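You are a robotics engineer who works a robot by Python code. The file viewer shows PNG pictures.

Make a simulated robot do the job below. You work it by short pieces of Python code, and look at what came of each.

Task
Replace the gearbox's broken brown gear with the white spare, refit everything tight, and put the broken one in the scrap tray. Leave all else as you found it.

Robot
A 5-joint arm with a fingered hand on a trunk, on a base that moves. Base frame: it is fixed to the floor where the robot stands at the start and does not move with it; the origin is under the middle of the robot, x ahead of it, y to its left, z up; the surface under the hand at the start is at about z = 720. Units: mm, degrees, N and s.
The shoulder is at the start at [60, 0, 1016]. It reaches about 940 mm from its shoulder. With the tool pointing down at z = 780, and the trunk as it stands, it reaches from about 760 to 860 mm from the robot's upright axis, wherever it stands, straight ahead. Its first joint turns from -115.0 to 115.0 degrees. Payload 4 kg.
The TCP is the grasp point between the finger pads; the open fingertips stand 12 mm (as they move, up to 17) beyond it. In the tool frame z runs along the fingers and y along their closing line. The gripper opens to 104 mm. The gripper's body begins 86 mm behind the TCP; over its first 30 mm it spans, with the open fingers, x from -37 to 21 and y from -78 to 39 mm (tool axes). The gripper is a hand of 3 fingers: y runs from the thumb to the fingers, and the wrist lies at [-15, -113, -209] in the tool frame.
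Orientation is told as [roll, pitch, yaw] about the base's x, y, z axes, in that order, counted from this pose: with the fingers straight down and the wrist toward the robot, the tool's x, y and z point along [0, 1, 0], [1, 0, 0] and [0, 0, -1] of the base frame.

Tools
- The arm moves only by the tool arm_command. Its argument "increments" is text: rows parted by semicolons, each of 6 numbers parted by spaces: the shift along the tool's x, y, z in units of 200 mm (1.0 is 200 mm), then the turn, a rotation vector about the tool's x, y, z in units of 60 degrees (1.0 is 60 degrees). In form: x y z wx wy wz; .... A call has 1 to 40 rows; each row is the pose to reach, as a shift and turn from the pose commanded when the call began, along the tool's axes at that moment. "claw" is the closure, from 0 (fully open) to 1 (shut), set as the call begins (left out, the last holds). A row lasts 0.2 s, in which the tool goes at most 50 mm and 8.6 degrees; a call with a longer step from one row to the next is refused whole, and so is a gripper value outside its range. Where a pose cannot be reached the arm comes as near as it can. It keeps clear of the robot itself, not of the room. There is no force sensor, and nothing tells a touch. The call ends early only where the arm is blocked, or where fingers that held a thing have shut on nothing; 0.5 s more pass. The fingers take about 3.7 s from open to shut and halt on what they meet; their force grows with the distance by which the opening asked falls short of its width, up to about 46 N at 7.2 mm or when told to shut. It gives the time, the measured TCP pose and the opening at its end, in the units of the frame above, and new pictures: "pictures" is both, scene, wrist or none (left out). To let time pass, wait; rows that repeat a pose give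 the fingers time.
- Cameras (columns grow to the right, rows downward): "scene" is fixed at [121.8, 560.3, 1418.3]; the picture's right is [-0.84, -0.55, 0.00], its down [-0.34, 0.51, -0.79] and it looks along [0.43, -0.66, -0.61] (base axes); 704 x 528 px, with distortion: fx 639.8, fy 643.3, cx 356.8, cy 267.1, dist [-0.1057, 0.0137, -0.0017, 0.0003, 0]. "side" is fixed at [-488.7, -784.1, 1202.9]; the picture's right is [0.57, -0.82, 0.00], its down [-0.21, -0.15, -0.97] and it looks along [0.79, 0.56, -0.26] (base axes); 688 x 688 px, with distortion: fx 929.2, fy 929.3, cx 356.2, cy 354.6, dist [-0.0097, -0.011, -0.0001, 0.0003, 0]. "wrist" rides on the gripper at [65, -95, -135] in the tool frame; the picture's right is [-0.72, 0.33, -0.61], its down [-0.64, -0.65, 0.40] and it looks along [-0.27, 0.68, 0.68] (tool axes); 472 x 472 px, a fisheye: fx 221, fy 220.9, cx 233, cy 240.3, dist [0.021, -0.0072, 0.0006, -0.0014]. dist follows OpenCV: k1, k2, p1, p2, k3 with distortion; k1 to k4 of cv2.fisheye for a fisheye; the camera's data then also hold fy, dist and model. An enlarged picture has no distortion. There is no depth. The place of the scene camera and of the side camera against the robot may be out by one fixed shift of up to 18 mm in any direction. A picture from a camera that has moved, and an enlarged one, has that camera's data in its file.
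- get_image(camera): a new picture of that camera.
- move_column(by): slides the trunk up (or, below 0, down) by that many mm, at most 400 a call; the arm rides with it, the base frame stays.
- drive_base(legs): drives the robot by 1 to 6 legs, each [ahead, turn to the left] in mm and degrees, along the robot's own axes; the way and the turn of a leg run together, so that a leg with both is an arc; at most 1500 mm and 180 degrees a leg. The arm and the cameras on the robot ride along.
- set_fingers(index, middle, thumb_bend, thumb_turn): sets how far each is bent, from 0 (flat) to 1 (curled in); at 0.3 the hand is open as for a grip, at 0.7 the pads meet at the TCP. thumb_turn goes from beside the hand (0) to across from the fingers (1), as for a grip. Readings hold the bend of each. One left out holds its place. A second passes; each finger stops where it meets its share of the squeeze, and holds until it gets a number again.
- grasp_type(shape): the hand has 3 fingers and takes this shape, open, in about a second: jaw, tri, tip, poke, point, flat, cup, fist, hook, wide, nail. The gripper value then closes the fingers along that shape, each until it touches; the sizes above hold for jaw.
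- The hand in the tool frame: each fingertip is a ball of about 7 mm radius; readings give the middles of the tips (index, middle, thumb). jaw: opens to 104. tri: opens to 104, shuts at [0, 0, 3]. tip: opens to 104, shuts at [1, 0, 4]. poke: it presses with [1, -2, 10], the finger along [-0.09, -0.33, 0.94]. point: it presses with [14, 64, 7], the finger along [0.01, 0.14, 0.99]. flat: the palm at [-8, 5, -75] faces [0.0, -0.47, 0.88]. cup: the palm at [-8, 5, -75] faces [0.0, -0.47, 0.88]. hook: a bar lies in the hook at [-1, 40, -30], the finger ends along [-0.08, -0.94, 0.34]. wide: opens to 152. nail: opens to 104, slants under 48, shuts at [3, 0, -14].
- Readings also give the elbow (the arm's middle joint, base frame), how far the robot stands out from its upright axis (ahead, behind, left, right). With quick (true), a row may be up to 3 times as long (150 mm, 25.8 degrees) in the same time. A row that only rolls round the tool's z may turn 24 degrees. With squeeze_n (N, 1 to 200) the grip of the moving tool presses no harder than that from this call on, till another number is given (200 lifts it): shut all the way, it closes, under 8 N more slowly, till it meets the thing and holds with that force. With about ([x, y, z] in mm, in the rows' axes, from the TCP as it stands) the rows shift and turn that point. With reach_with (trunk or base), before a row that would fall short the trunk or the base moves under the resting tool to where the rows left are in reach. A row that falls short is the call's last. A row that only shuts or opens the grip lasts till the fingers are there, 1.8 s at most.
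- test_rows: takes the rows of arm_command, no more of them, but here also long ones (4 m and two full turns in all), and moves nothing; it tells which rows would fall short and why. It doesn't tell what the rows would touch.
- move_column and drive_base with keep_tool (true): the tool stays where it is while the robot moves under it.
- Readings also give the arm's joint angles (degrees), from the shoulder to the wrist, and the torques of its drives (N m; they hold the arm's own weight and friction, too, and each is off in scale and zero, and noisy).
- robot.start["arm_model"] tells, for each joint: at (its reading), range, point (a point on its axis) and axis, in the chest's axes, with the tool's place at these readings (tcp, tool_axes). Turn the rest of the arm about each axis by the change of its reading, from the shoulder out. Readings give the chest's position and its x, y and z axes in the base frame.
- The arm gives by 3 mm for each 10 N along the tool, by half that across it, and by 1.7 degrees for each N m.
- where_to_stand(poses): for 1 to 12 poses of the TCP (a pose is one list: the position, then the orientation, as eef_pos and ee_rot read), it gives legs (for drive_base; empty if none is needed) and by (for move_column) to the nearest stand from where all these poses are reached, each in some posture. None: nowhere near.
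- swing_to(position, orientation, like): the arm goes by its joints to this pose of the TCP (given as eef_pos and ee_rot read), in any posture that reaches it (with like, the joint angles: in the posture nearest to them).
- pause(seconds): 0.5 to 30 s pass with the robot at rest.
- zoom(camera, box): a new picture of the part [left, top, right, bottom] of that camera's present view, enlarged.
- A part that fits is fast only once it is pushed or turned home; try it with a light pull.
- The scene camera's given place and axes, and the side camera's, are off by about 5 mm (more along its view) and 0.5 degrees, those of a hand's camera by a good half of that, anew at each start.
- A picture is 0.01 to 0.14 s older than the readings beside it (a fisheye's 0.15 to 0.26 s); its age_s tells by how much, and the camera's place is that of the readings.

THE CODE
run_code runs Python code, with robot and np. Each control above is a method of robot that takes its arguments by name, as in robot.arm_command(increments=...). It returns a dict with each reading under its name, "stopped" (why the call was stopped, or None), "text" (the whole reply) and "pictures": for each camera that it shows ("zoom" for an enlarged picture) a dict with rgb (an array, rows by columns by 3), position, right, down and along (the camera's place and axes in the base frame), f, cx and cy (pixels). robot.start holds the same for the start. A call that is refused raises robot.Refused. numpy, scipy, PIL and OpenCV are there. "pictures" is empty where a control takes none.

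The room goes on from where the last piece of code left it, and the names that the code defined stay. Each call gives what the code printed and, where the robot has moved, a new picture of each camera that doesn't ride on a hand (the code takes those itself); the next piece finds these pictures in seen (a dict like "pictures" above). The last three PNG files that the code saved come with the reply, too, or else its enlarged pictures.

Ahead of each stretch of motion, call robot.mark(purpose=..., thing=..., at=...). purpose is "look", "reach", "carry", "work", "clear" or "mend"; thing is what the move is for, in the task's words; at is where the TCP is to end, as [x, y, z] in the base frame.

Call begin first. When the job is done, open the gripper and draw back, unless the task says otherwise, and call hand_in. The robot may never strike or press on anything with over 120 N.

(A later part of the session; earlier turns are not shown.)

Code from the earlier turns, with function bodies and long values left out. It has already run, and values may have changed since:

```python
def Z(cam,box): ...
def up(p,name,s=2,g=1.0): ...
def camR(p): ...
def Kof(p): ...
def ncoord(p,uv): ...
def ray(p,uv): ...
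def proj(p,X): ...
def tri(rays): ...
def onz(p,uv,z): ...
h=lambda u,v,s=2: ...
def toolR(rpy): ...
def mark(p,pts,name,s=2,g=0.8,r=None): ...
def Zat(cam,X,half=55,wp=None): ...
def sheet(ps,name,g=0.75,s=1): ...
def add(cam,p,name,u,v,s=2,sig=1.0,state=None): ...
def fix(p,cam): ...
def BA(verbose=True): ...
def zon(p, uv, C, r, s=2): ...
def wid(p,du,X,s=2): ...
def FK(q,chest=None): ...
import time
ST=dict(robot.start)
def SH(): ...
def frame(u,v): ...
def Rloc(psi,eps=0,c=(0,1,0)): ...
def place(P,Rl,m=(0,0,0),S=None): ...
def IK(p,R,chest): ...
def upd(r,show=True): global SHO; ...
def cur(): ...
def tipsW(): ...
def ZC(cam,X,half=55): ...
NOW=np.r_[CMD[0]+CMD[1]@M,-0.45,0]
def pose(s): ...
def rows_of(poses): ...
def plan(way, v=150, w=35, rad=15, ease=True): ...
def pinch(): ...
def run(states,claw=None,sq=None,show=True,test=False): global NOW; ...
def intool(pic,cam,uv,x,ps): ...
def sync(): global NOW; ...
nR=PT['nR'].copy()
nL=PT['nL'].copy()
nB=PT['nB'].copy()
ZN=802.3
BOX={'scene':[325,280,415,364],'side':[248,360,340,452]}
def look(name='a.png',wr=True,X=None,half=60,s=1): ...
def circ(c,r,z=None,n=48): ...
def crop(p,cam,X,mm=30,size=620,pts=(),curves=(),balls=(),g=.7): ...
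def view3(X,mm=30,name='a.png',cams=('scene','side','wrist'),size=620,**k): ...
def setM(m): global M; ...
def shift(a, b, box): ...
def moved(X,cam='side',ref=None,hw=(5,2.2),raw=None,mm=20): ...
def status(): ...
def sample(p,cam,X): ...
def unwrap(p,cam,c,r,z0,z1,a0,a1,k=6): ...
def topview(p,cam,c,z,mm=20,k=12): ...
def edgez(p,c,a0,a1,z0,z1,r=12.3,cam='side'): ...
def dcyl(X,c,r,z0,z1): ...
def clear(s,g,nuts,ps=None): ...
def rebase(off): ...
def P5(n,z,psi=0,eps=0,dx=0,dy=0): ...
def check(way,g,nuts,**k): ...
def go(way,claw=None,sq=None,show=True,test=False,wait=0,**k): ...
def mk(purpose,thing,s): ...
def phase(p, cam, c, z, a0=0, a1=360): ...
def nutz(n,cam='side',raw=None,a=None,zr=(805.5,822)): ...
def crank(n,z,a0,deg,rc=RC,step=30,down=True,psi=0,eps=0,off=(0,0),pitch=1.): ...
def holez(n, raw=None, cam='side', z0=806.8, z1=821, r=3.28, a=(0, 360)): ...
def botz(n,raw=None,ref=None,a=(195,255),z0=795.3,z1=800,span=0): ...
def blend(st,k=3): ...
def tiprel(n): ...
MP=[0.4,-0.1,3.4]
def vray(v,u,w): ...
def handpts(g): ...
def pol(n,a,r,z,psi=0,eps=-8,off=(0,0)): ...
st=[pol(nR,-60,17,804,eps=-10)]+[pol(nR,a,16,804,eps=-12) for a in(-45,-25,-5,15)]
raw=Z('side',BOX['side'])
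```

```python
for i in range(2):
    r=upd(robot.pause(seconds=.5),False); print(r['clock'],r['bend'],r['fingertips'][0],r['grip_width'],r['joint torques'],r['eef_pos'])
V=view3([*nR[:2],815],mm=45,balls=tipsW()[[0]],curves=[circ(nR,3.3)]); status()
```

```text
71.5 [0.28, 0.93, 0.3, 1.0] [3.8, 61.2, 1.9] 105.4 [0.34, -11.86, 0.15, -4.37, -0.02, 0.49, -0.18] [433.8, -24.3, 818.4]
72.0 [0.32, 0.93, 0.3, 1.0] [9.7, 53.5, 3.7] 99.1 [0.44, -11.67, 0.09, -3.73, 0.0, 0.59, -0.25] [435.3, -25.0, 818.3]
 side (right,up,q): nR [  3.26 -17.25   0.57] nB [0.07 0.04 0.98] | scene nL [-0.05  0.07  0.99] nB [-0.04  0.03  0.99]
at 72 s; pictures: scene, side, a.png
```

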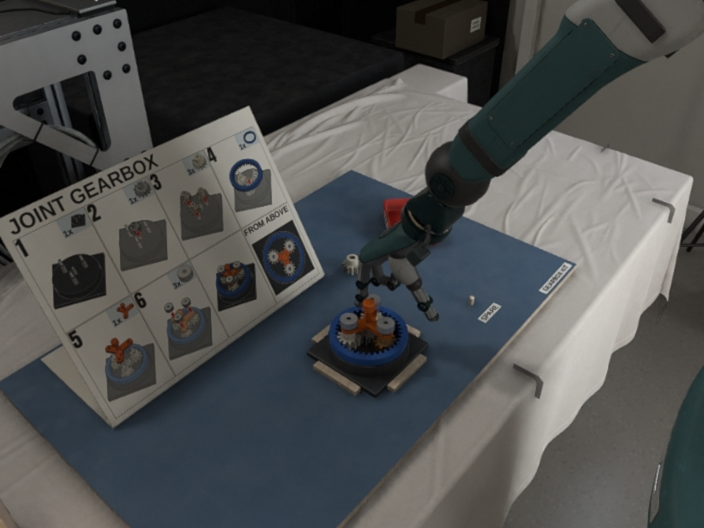

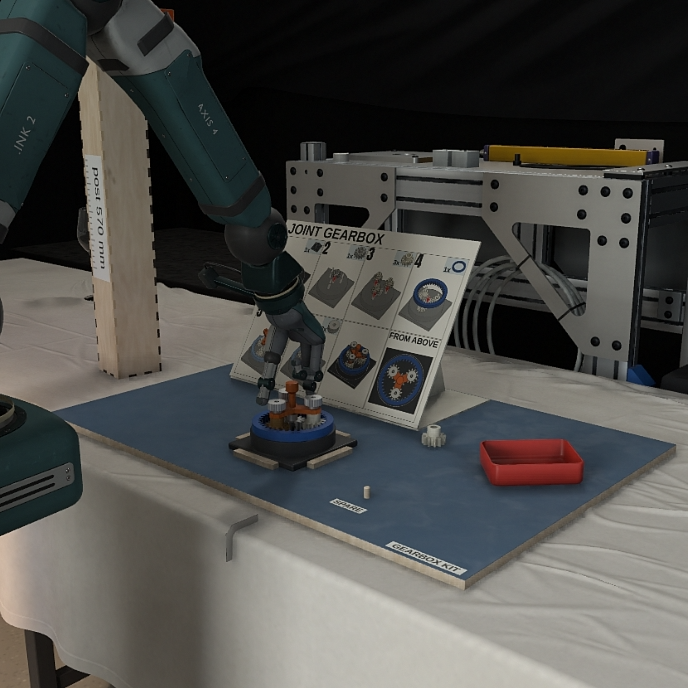

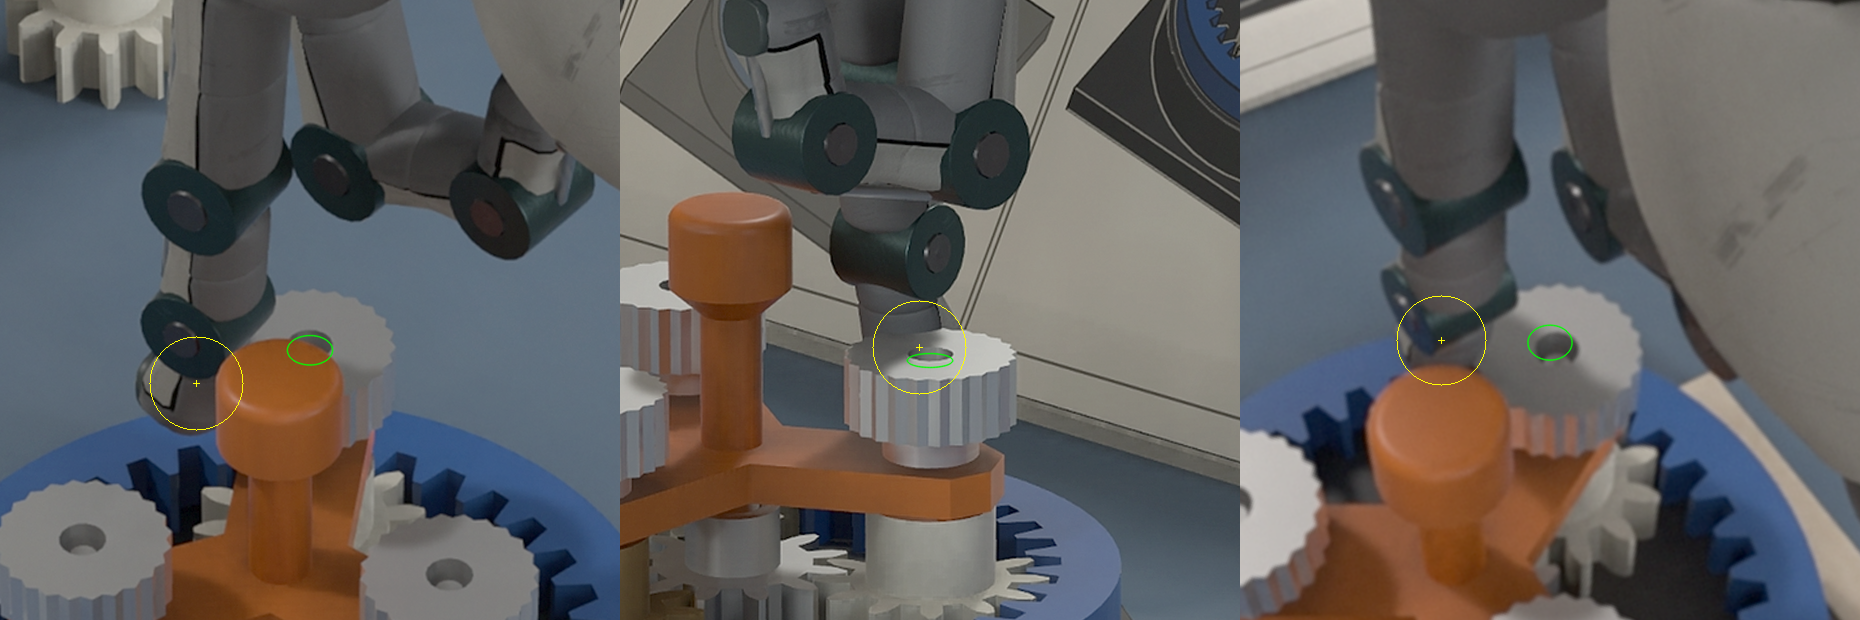

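```python
mk('mend','right nut of the gearbox',[NOW[0]+10,NOW[1],842,-5,-6])
go([[NOW[0]+8,NOW[1]+1,812,0,-11],[NOW[0]+14,NOW[1]-4,842,-6,-5]],v=90,rad=8)
setM(MP)
go([P5(nR,842,-20,dy=-1.5)],claw=.72,sq=12,v=30,w=15)
print(ST['shape'],ST['bend'],ST['fingertips'],holez(nR)[0]-807.298); status()
V=view3([*nR[:2],825],mm=45,balls=tipsW())
```

```text
t 73.3 stop None err [0.46 2.08 0.62] [ 0.21  0.06 -0.15] w 100.2 pinch [444.15 -19.31 847.04] tips [5.8, 55.6, 4.2] [-6.0, -59.6, 0.5] tq [0.52, -11.17, -6.33, -0.55, -0.17]
t 76.3 stop None err [ 1.16 -0.08  0.84] [-0.19  0.1   0.16] w 30.0 pinch [476.01 -33.31 842.56] tips [-0.1, 22.3, 4.0] [-0.4, -23.0, 3.0] tq [-0.19, -12.61, -6.17, -0.67, -0.2]
tip [0.59, 0.93, 0.59, 1.0] [[-0.1, 22.3, 4.0], [-9.7, -3.9, -47.2], [-0.4, -23.0, 3.0]] 0.94500000000005
 side (right,up,q): nR [0.07 0.95 0.99] nB [0.07 0.04 0.99] | scene nL [-0.04  0.06  0.99] nB [-0.04  0.04  0.99]
at 76 s; pictures: scene, side, a.png
```

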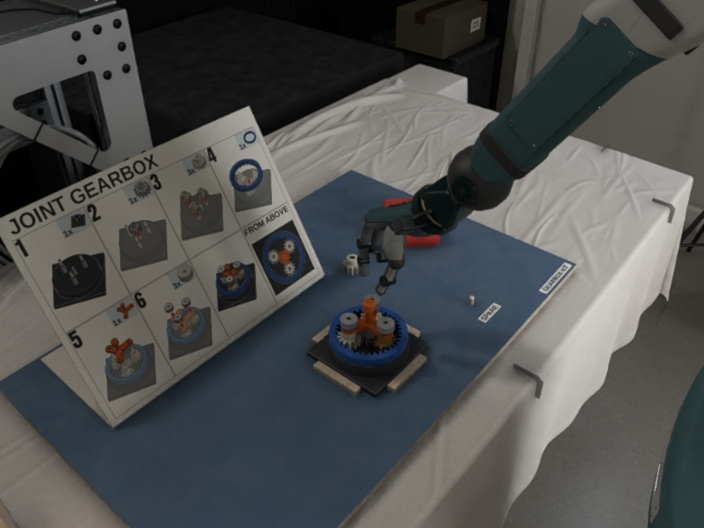

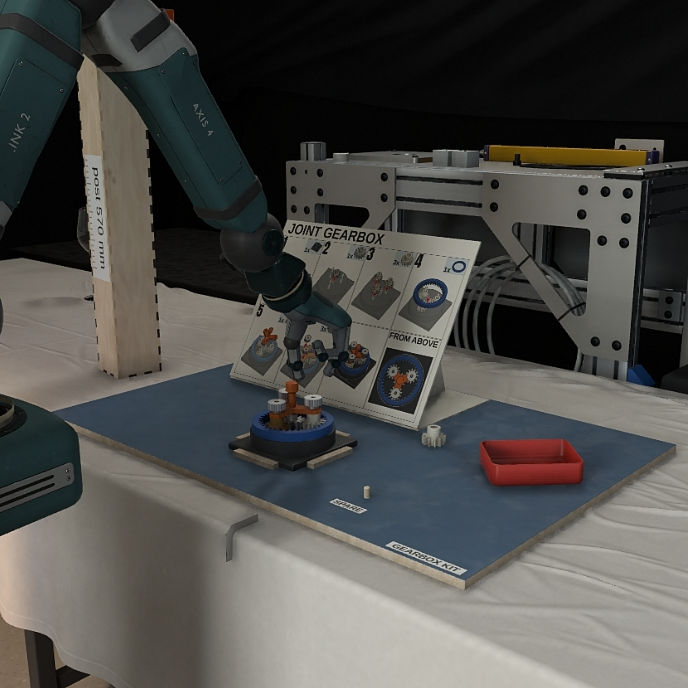

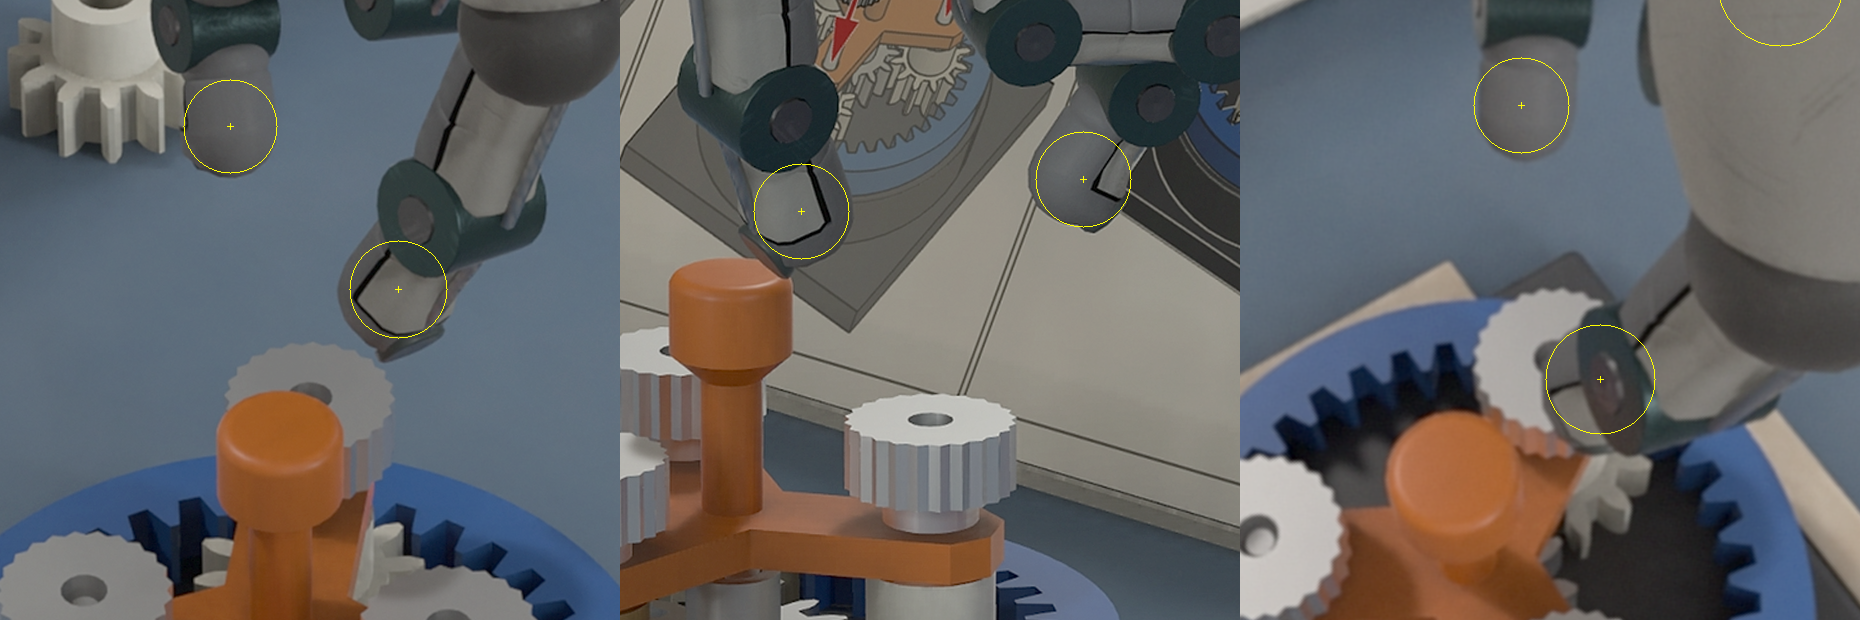

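```python
H={'R':.945,'L':.08,'B':.04}; NP={'R':nR,'L':nL,'B':nB}
mk('work','right nut of the gearbox',P5(nR,804,38,-3))
go([P5(nR,ZN+H['R'],-25)],v=70)
for i in range(4):
    go([P5(nR,ZN+H['R']+1.3,38,-3)],claw=1,sq=12,wait=1,w=46)
    raw=Z('side',BOX['side']); e=edgez(raw,nR,252,280,805.5+H['R'],811+H['R'])-807.35; print('held',round(e,2))
    if e>H['R']+.55: print('FREE?'); break
    go([P5(nR,ZN+H['R']+.17,-25)],claw=.72,wait=1,w=46,show=False)
    hz=holez(nR); print('open',hz[0]-807.298,hz[1]); 
    if hz[1]>.4: H['R']=hz[0]-807.298
status()
V=view3([*nR[:2],805],curves=[circ(nR,3.3)])
```

```text
t 77.8 stop None err [ 0.1  -0.21  1.11] [-0.03 -0.1   0.12] w 30.0 pinch [474.94 -31.87 804.04] tips [-0.1, 22.3, 4.0] [-0.4, -23.0, 3.0] tq [-0.03, -12.36, -5.62, -0.62, -0.2]
t 81.8 stop None err [ 0.56 -0.19 -0.59] [ 0.01 -0.12 -0.06] w 19.9 pinch [475.37 -31.22 804.44] tips [0.9, 16.8, 2.5] [0.3, -17.6, 2.9] tq [-0.73, -13.56, -6.79, -1.34, -0.2]
held 1.07
open 1.1059999999999945 0.87
t 90.3 stop None err [ 0.66 -0.49 -0.15] [ 0.01 -0.12 -0.16] w 18.4 pinch [475.27 -32.73 804.52] tips [0.0, 15.8, 4.3] [0.4, -18.3, 3.0] tq [0.0, -13.64, -5.26, -0.65, -0.18]
held 1.18
open 1.2549999999999955 0.86
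t 98.6 stop None err [ 1.66 -0.99 -1.7 ] [ 0.15 -0.14 -0.06] w 18.1 pinch [475.29 -32.61 802.6 ] tips [1.5, 15.4, 4.1] [1.3, -18.7, 2.9] tq [-1.13, -12.61, -5.74, -0.87, -0.22]
held 1.37
open 1.4220000000000255 0.86
t 107.0 stop None err [ 1.36 -0.59  1.14] [ 0.09 -0.06  0.04] w 20.7 pinch [475.24 -32.6  806.08] tips [0.9, 14.6, 3.6] [0.6, -18.0, 3.1] tq [-0.93, -13.04, -6.06, -1.0, -0.11]
held 1.52
open 1.6000000000000227 0.87
 side (right,up,q): nR [0.04 1.6  0.99] nB [0.05 0.05 0.98] | scene nL [-0.09  0.06  0.99] nB [-0.07  0.04  0.99]
at 111 s; pictures: scene, side, a.png
```

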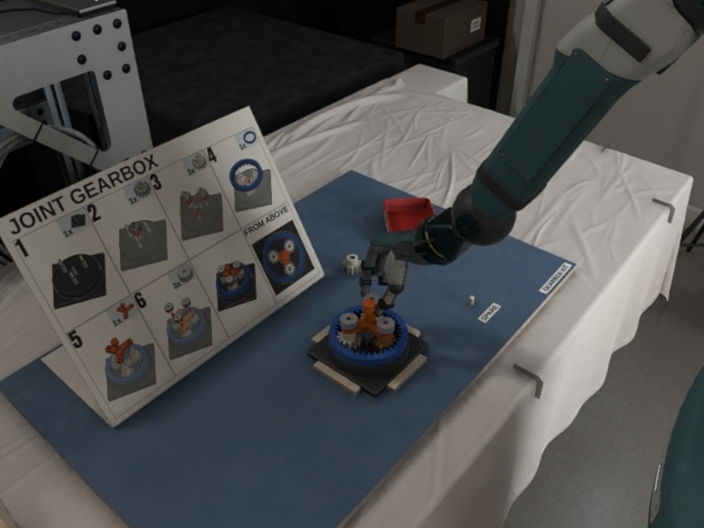

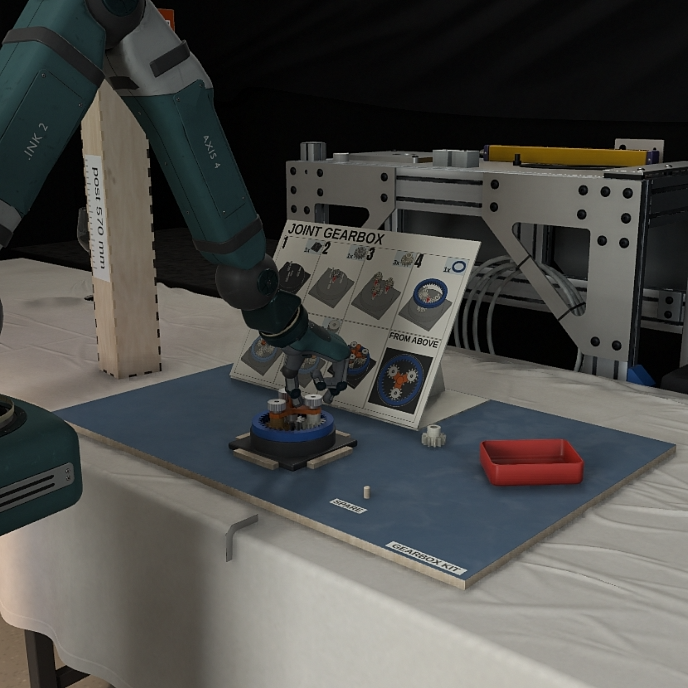

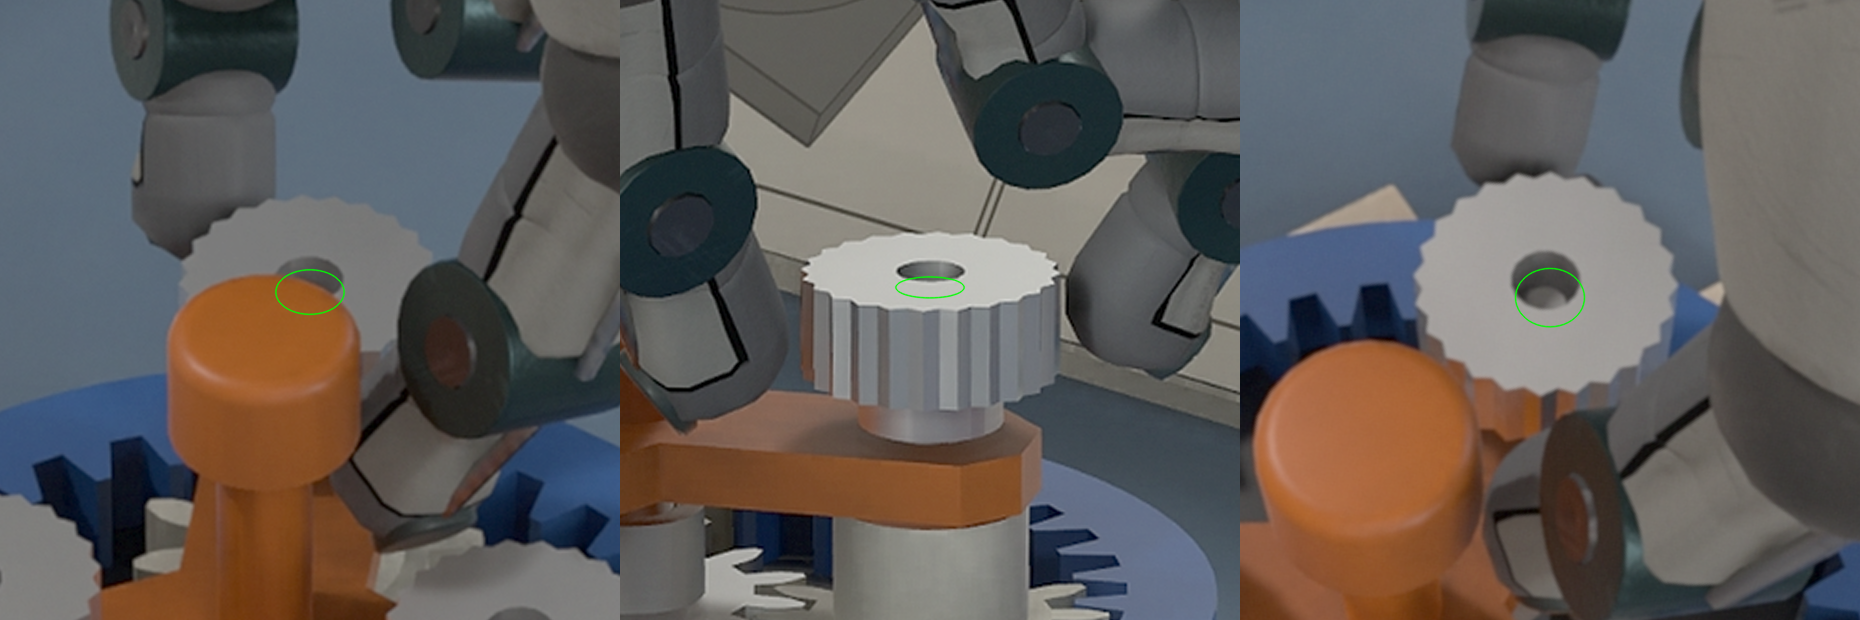

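```python
def strokesR(N):
    for i in range(N):
        go([P5(nR,ZN+H['R']+1.3,38,-3)],claw=1,sq=12,wait=1,w=50,show=False)
        raw=Z('side',BOX['side']); e=edgez(raw,nR,252,280,805.5+H['R'],811+H['R'])-807.35; print('held',round(e,2),ST['joint torques'][1],end=' ')
        if e>H['R']+.55: print('FREE?'); break
        go([P5(nR,ZN+H['R']+.17,-25)],claw=.72,wait=1,w=50,show=False)
        hz=holez(nR); print('open',round(hz[0]-807.298,3),hz[1]); d=hz[0]-807.298-H['R']
        if hz[1]>.4: H['R']+=d
        if d<.08: print('no rise'); break
strokesR(10)
status()
V=view3([*nR[:2],805],curves=[circ(nR,3.3)])
```

```text
held 1.71 -13.08 open 1.767 0.87
held 1.87 -13.09 open 1.924 0.87
held 2.06 -13.5 open 2.106 0.89
held 2.26 -13.53 open 2.282 0.88
held 2.45 -13.51 open 2.458 0.86
held 2.62 -14.58 open 2.633 0.86
held 2.77 -14.17 open 2.804 0.88
held 2.95 -13.74 open 2.978 0.88
held 6.19 -12.64 FREE?
 side (right,up,q): nR [  2.23 -17.12   0.46] nB [0.05 0.08 0.89] | scene nL [-0.18  0.04  0.99] nB [-0.14 -0.01  0.91]
at 179 s; pictures: scene, side, a.png
```

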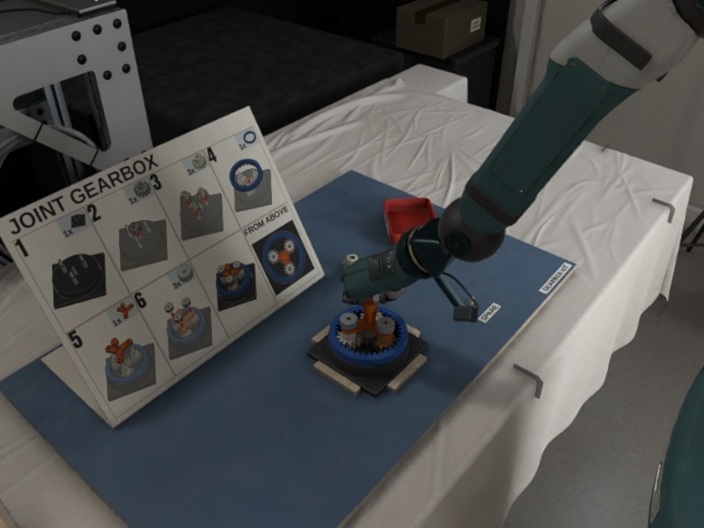

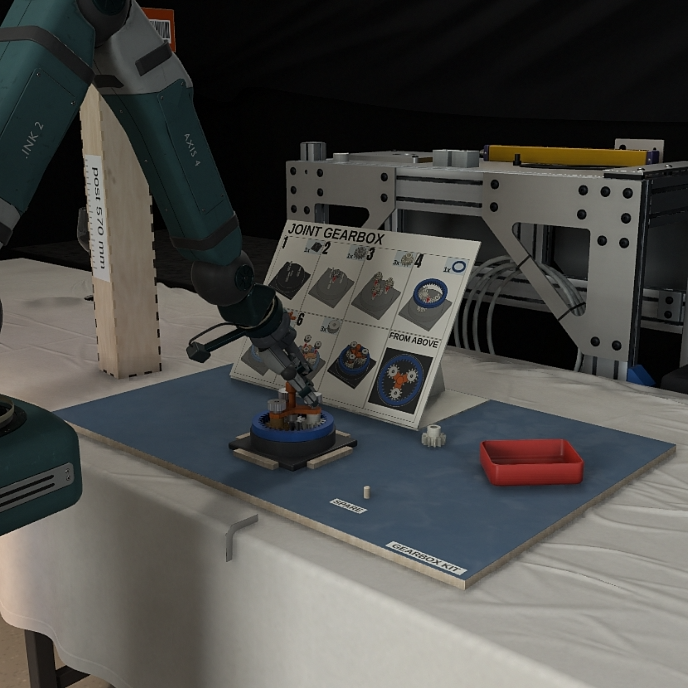

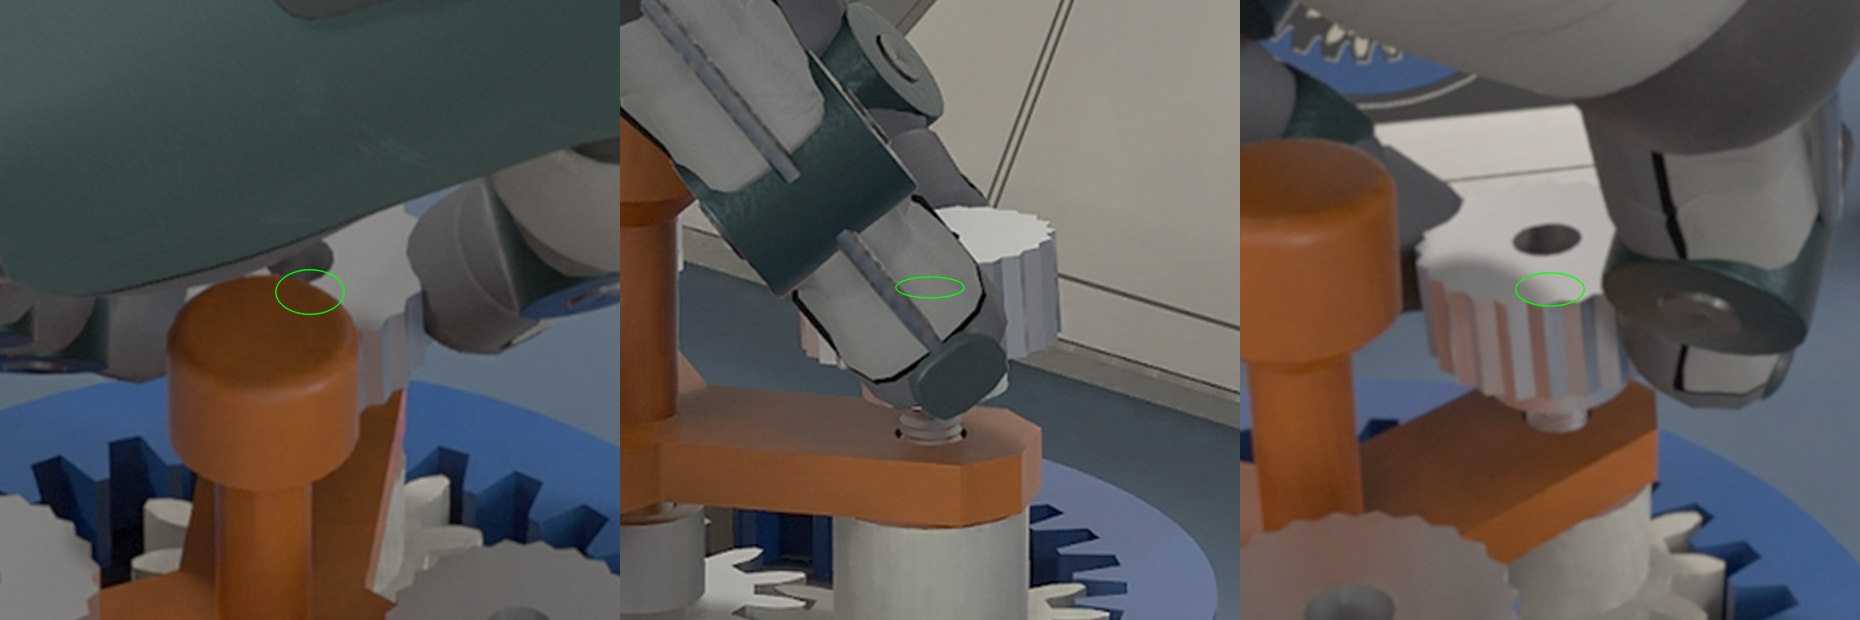

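```python
PARK={'R':np.array([475,-135.]),'L':np.array([470,-190.]),'B':np.array([415,-130.])}
z0=NOW[2]; print(z0)
mk('carry','right nut of the gearbox',P5(PARK['R'],742,35,-3))
st=plan([P5(nR,z0+14,35,-3)],v=25,ease=False); _N=NOW.copy(); NOW=st[-1].copy()
st2=plan([P5(nR,z0+24,35,-3,dy=-3),P5(PARK['R'],z0+15,35,-3),P5(PARK['R'],752,35,-3)],v=110,rad=30); NOW=_N
run(np.vstack([st,st2]))
V=view3([*PARK['R'],748],balls=tipsW()[[0,2]],curves=[circ([*PARK['R'],732],7)])
```

```text
806.5779999999999
t 182.7 stop None err [-0.25  0.66  1.26] [-0.17 -0.18  0.22] w 20.1 pinch [ 474.6  -134.95  753.62] tips [0.3, 15.6, 3.7] [-0.7, -16.6, 3.0] tq [-0.24, -14.85, -4.54, -0.6, -0.15]
at 183 s; pictures: scene, side, a.png
```

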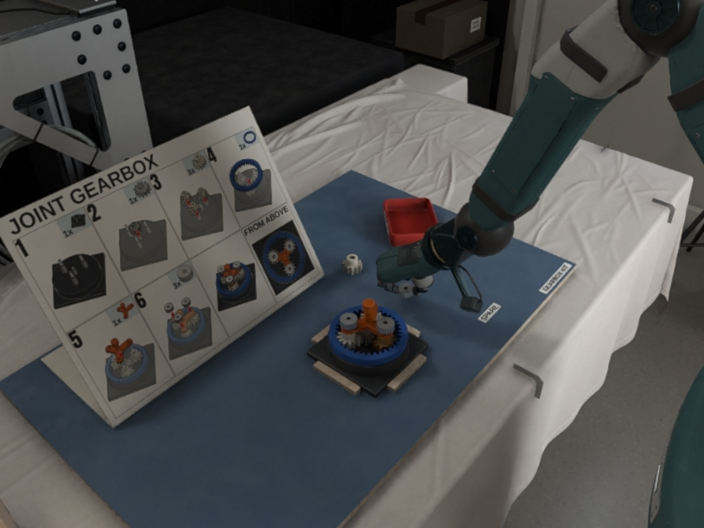

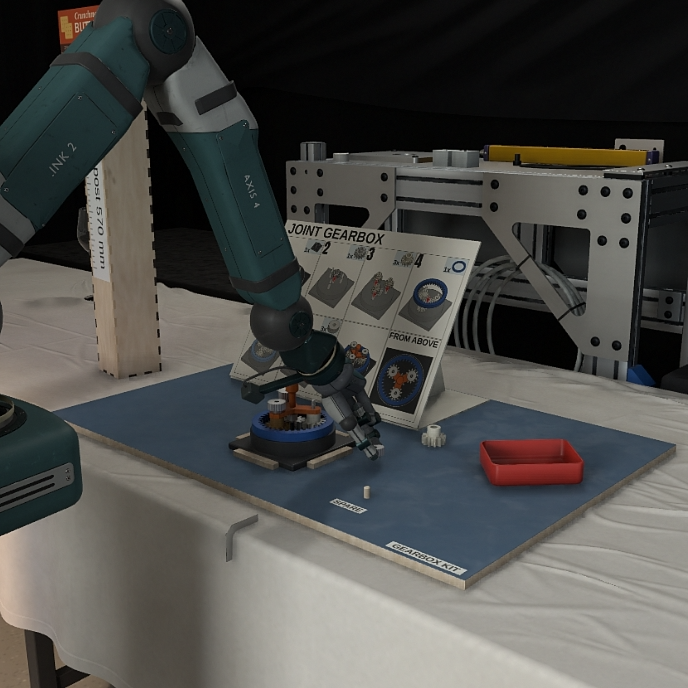

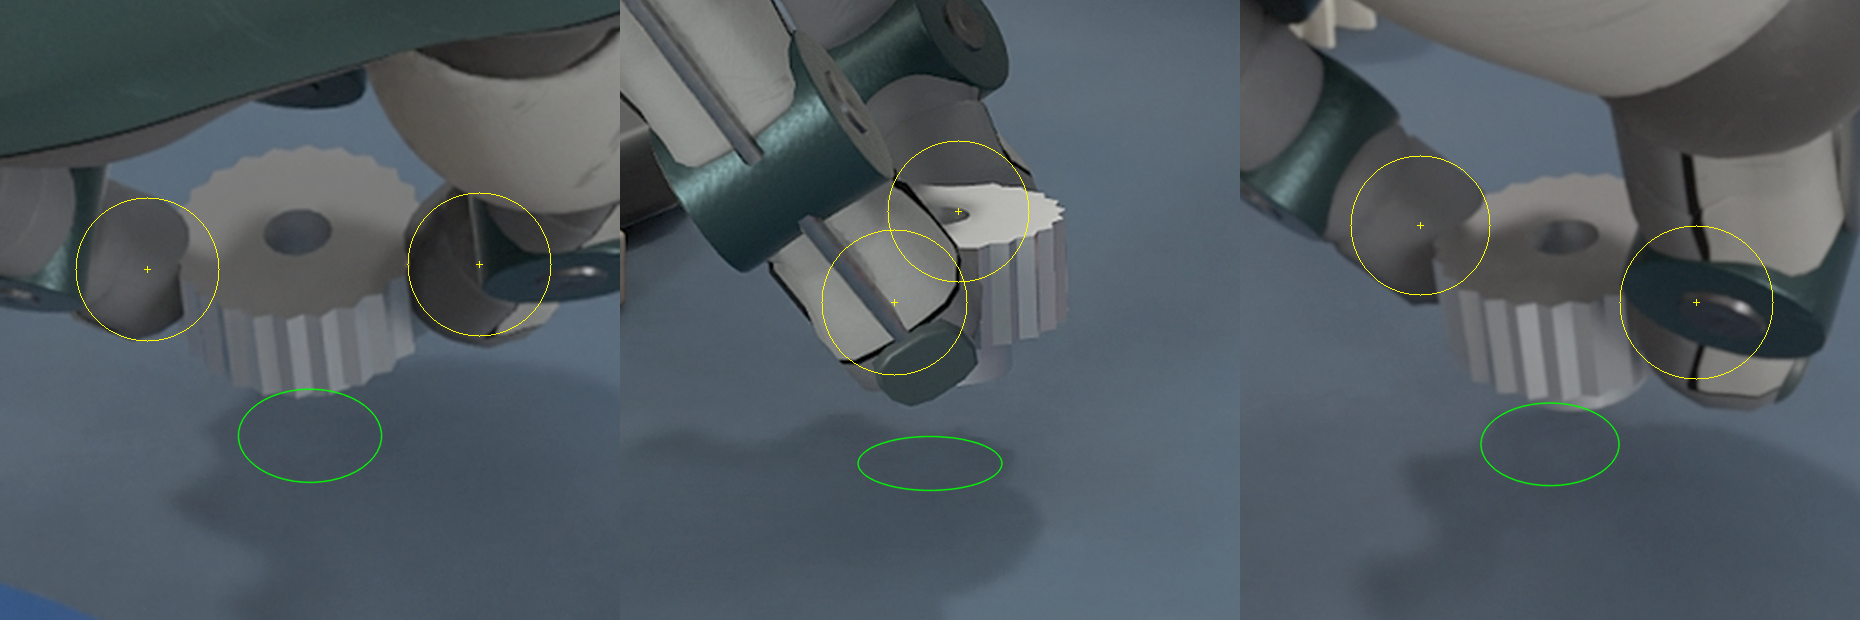

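```python
go([P5(PARK['R'],741.3,34,0)],v=30)
mk('clear','right nut of the gearbox',P5(PARK['R'],850,10))
go([P5(PARK['R'],800,25),P5(PARK['R'],860,10,dy=40),P5(nL,865,0,0,dx=8)],claw=.7,wait=1,v=140,rad=35)
V=view3([*PARK['R'],742],curves=[circ([*PARK['R'],747],3.3)],cams=('scene','side'))
V=view3([*nR[:2],800],curves=[circ([*nR[:2],804.8],2)],cams=('scene','side'),name='b.png',mm=20)
```

```text
t 183.8 stop None err [-1.1   0.97  1.87] [ 0.08 -0.08  0.01] w 21.1 pinch [ 473.79 -134.14  742.86] tips [-0.1, 16.7, 4.1] [1.1, -17.2, 3.3] tq [-0.34, -14.24, -4.47, -0.56, -0.18]
t 188.2 stop None err [0.68 1.75 0.3 ] [-0.    0.1   0.05] w 31.6 pinch [489.74  21.75 865.  ] tips [0.3, 23.1, 4.3] [-0.2, -23.0, 3.1] tq [-0.34, -12.18, -6.93, -0.57, -0.1]
at 188 s; pictures: scene, side, a.png, b.png
```

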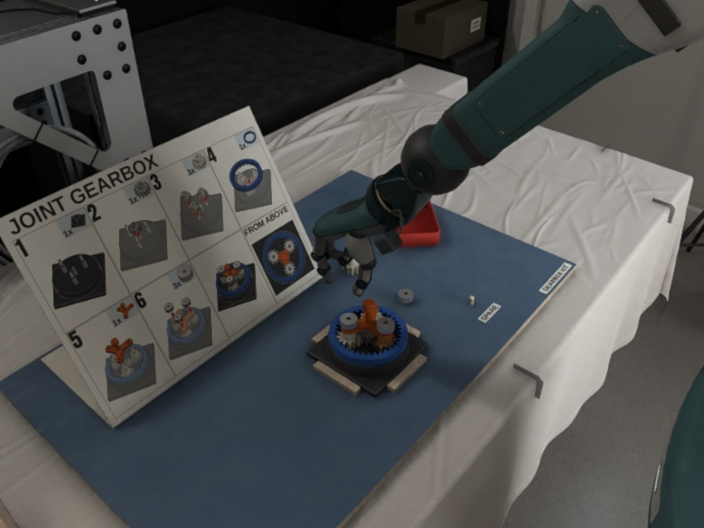

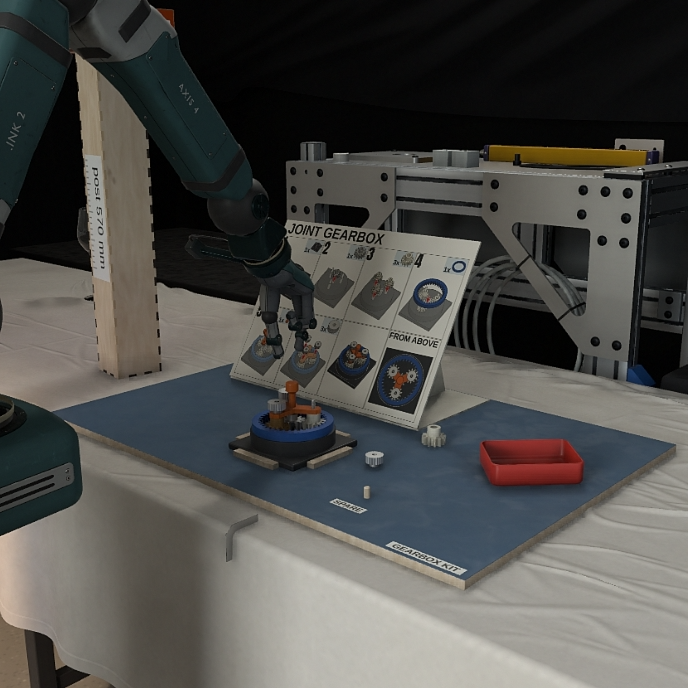

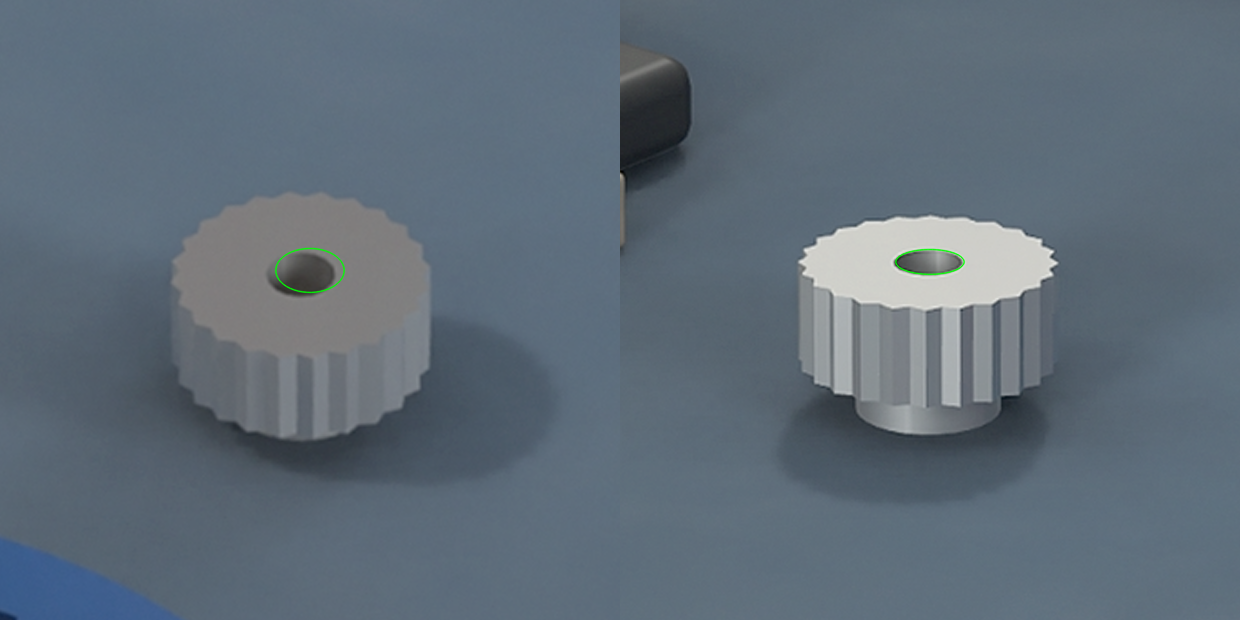

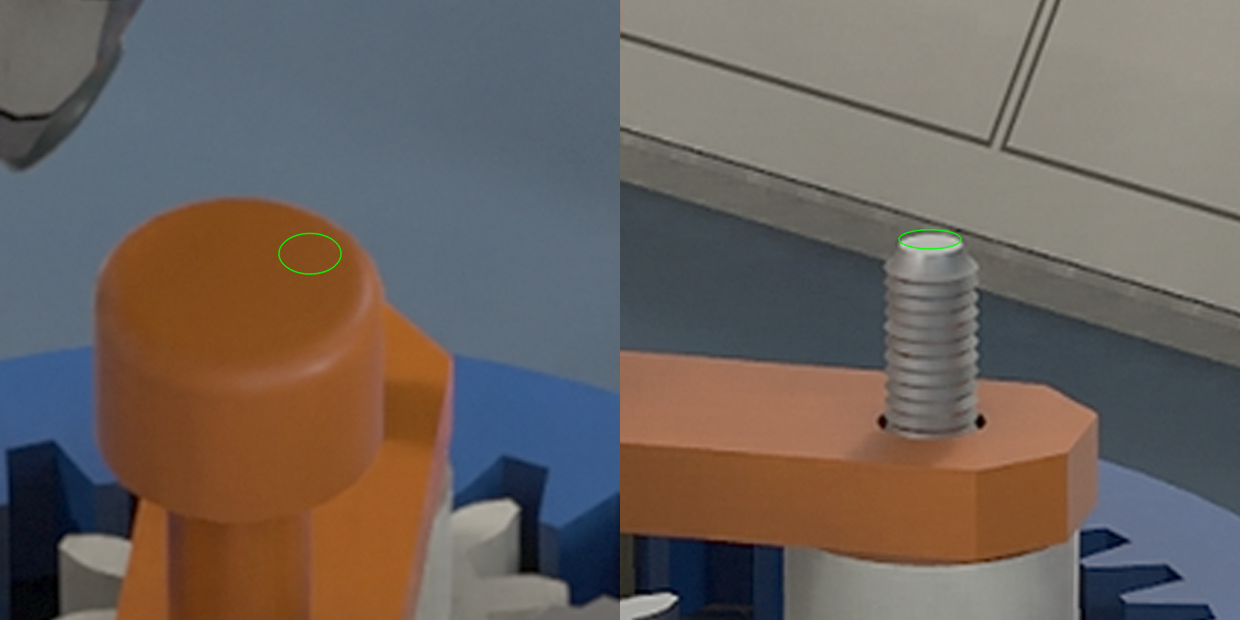

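```python
PARK['R']=np.array([475.6,-134.3])
mk('reach','left nut of the gearbox',P5(nL,812,0,0,dx=8))
r=upd(robot.grasp_type(shape='poke')); time.sleep(.8)
V=view3(cur()[0]+[0,0,25],mm=60,balls=tipsW())
```

```text
{'stopped': None, 'clock': 189.8, 'eef_pos': [489.7, 21.9, 868.7], 'ee_rot': [0.0, 0.1, 0.5], 'grip_width': 0.0, 'bend': [0.67, 0.91, 1.0, 0.93], 'fingertips': [[1.3, 6.1, 4.7], [-8.5, -4.2, -44.5], [10.8, 1.6, -38.5]], 'joint angles': [-0.6, 20.6, 0.0, 118.2, 0.0, 4.3, 0.2], 'joint torques': [-0.14, -12.72, 0.18, -6.72, 0.01, -0.46, -0.14], 'chest position': [-100.3, -0.1, 1016.1]}
at 190 s; pictures: scene, side, a.png
```

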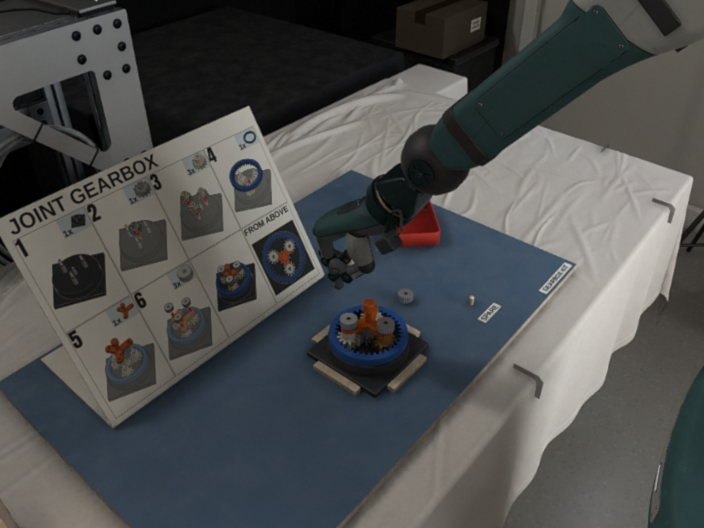

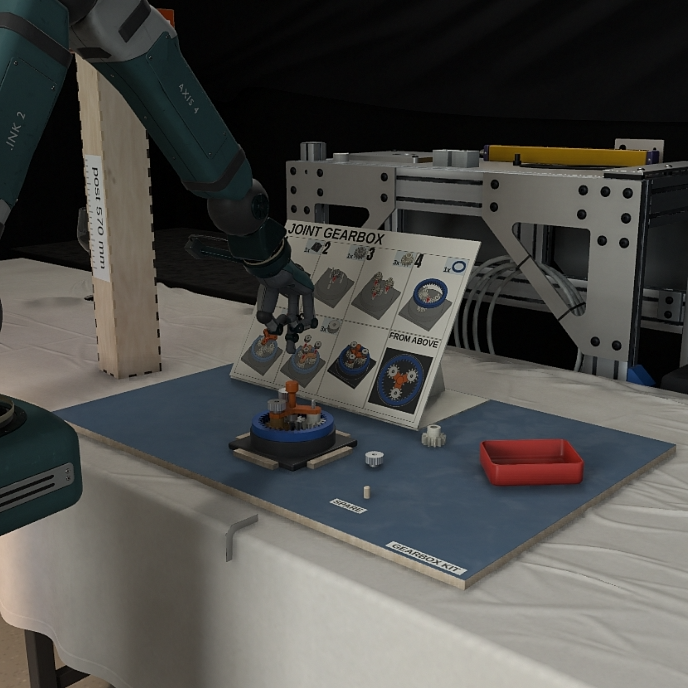

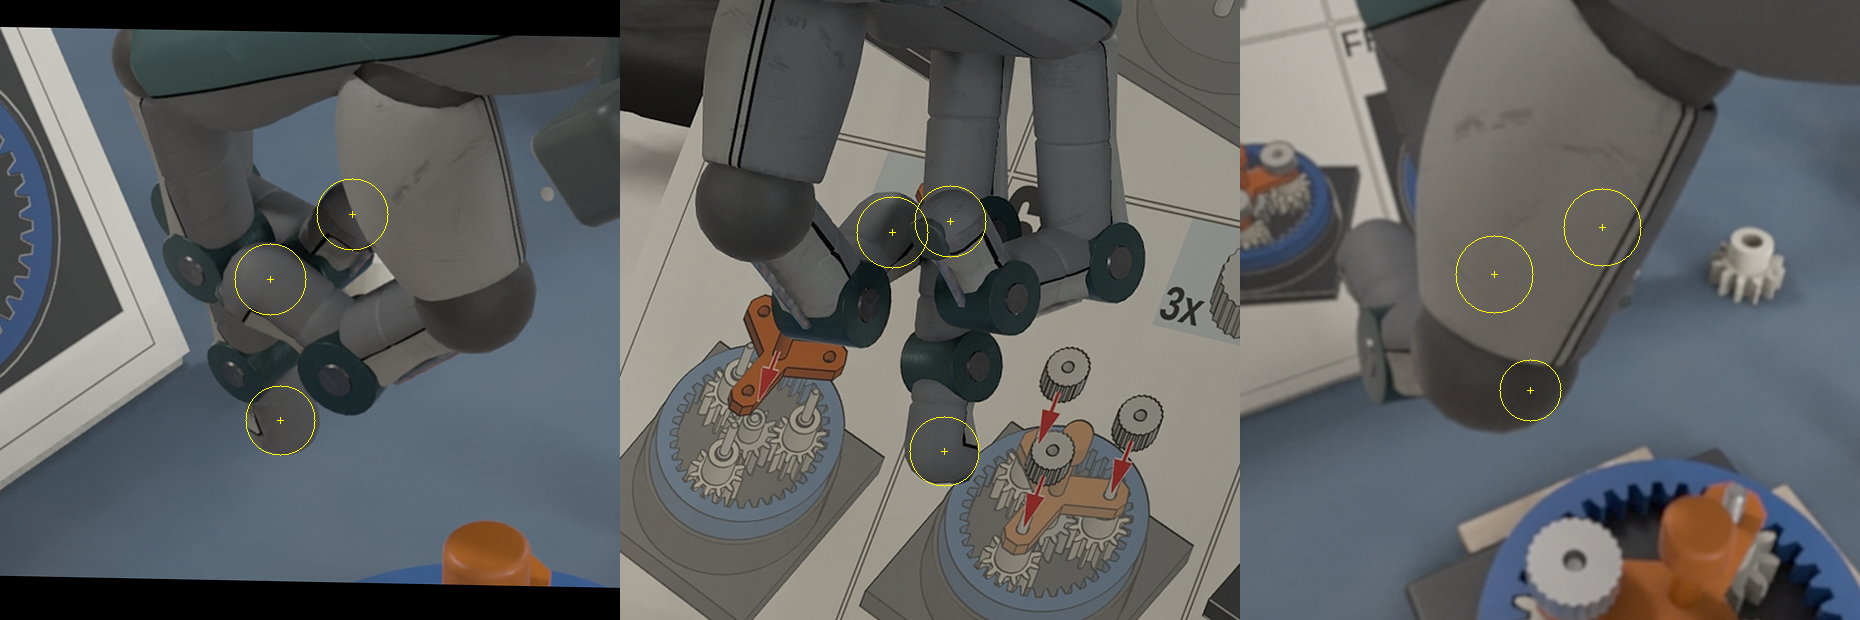

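```python
_hp2=handpts
def handpts(g):
    if g!='poke': return _hp2(g)
    S=[]
    def cap(a,b,r,n=6):
        for t in np.linspace(0,1,n): S.append([*(np.array(a)*(1-t)+np.array(b)*t),r])
    def disc(c,r,hw):
        for a in np.linspace(0,2*np.pi,12,endpoint=False):
            for x in(-hw,0,hw): S.append([c[0]+x,c[1]+r*np.cos(a),c[2]+r*np.sin(a),0])
    I=(1.3,6.3,3.7);D=(3,12,-12);Pp=(6,22,-36);IP=(8,-13,-29);MPj=(5,-35,-50)
    cap(I,D,6.7);cap(D,Pp,7);disc(D,7,8);disc(Pp,7.7,9)
    cap((10.8,1.6,-38.5),IP,7.7);cap(IP,MPj,8.8);disc(IP,8.3,9.5);cap(MPj,MPj,11.7,1);cap((3,-40,-68),(0,-43,-105),15)
    cap((-9,5,-31),(-10,34,-33),7.3);disc((-9,5,-31),7.2,8.3);disc((-10,34,-33),7.8,9);cap((65,-95,-135),(70,-110,-150),28,2)
    return np.array(S)
MK=[1.3,6.2,4.0]; setM(MK)
for psi,eps in((0,12),(8,12),(8,18)):
    print('L',psi,eps,[clear(pol(nL,a,8.5,812,psi,eps),'poke',[nB,nR])[0] for a in range(0,360,45)])
for psi,eps in((0,20),(0,28)): print('B',psi,eps,[clear(pol(nB,a,8.5,812,psi,eps),'poke',[nL,nR])[0] for a in range(0,360,45)])
for psi,eps in((-10,5),(-16,8),(-16,0)): print('R',psi,eps,[clear(pol(nR,a,8.5,812,psi,eps),'poke',[nL,nB])[0] for a in range(0,360,45)])
mk('work','left nut of the gearbox',pol(nL,0,8,812,8,15))
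go([pol(nL,0,8,830,8,15),pol(nL,0,8,809.8,8,15)],v=50,w=25,rad=10)
print(tiprel(nL),ST['bend'])
V=view3([*nL[:2],815],mm=40,balls=tipsW()[[0]],cams=('scene','side'))
```

```text
L 0 12 [np.float64(13.0), np.float64(13.3), np.float64(13.0), np.float64(11.4), np.float64(9.5), np.float64(4.9), np.float64(6.9), np.float64(7.7)]
L 8 12 [np.float64(12.3), np.float64(13.3), np.float64(13.3), np.float64(13.3), np.float64(10.3), np.float64(6.1), np.float64(6.7), np.float64(7.5)]
L 8 18 [np.float64(11.8), np.float64(13.3), np.float64(13.3), np.float64(13.0), np.float64(10.3), np.float64(5.6), np.float64(6.4), np.float64(6.5)]
B 0 20 [np.float64(5.9), np.float64(8.3), np.float64(13.3), np.float64(13.3), np.float64(13.3), np.float64(13.3), np.float64(13.3), np.float64(7.8)]
B 0 28 [np.float64(6.1), np.float64(10.0), np.float64(13.3), np.float64(13.3), np.float64(13.3), np.float64(13.3), np.float64(13.3), np.float64(8.5)]
R -10 5 [np.float64(9.1), np.float64(7.9), np.float64(7.1), np.float64(5.9), np.float64(11.1), np.float64(13.3), np.float64(13.1), np.float64(11.1)]
R -16 8 [np.float64(9.2), np.float64(7.0), np.float64(7.1), np.float64(6.9), np.float64(12.1), np.float64(13.3), np.float64(13.3), np.float64(11.2)]
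R -16 0 [np.float64(12.1), np.float64(9.8), np.float64(7.1), np.float64(6.9), np.float64(12.3), np.float64(13.3), np.float64(13.3), np.float64(13.3)]
t 192.3 stop None err [-0.55  0.68  5.3 ] [ 0.17 -0.17 -0.04] w 0.0 pinch [474.06  24.34 835.34] tips [1.3, -0.5, 2.1] [5.9, -2.8, -41.3] tq [-0.39, -7.77, -2.43, 0.63, -0.16]
tip rel [ 0.54 -0.14  7.92] r 0.6 ang -14 [0.71, 0.93, 1.0, 1.0]
at 192 s; pictures: scene, side, a.png
```

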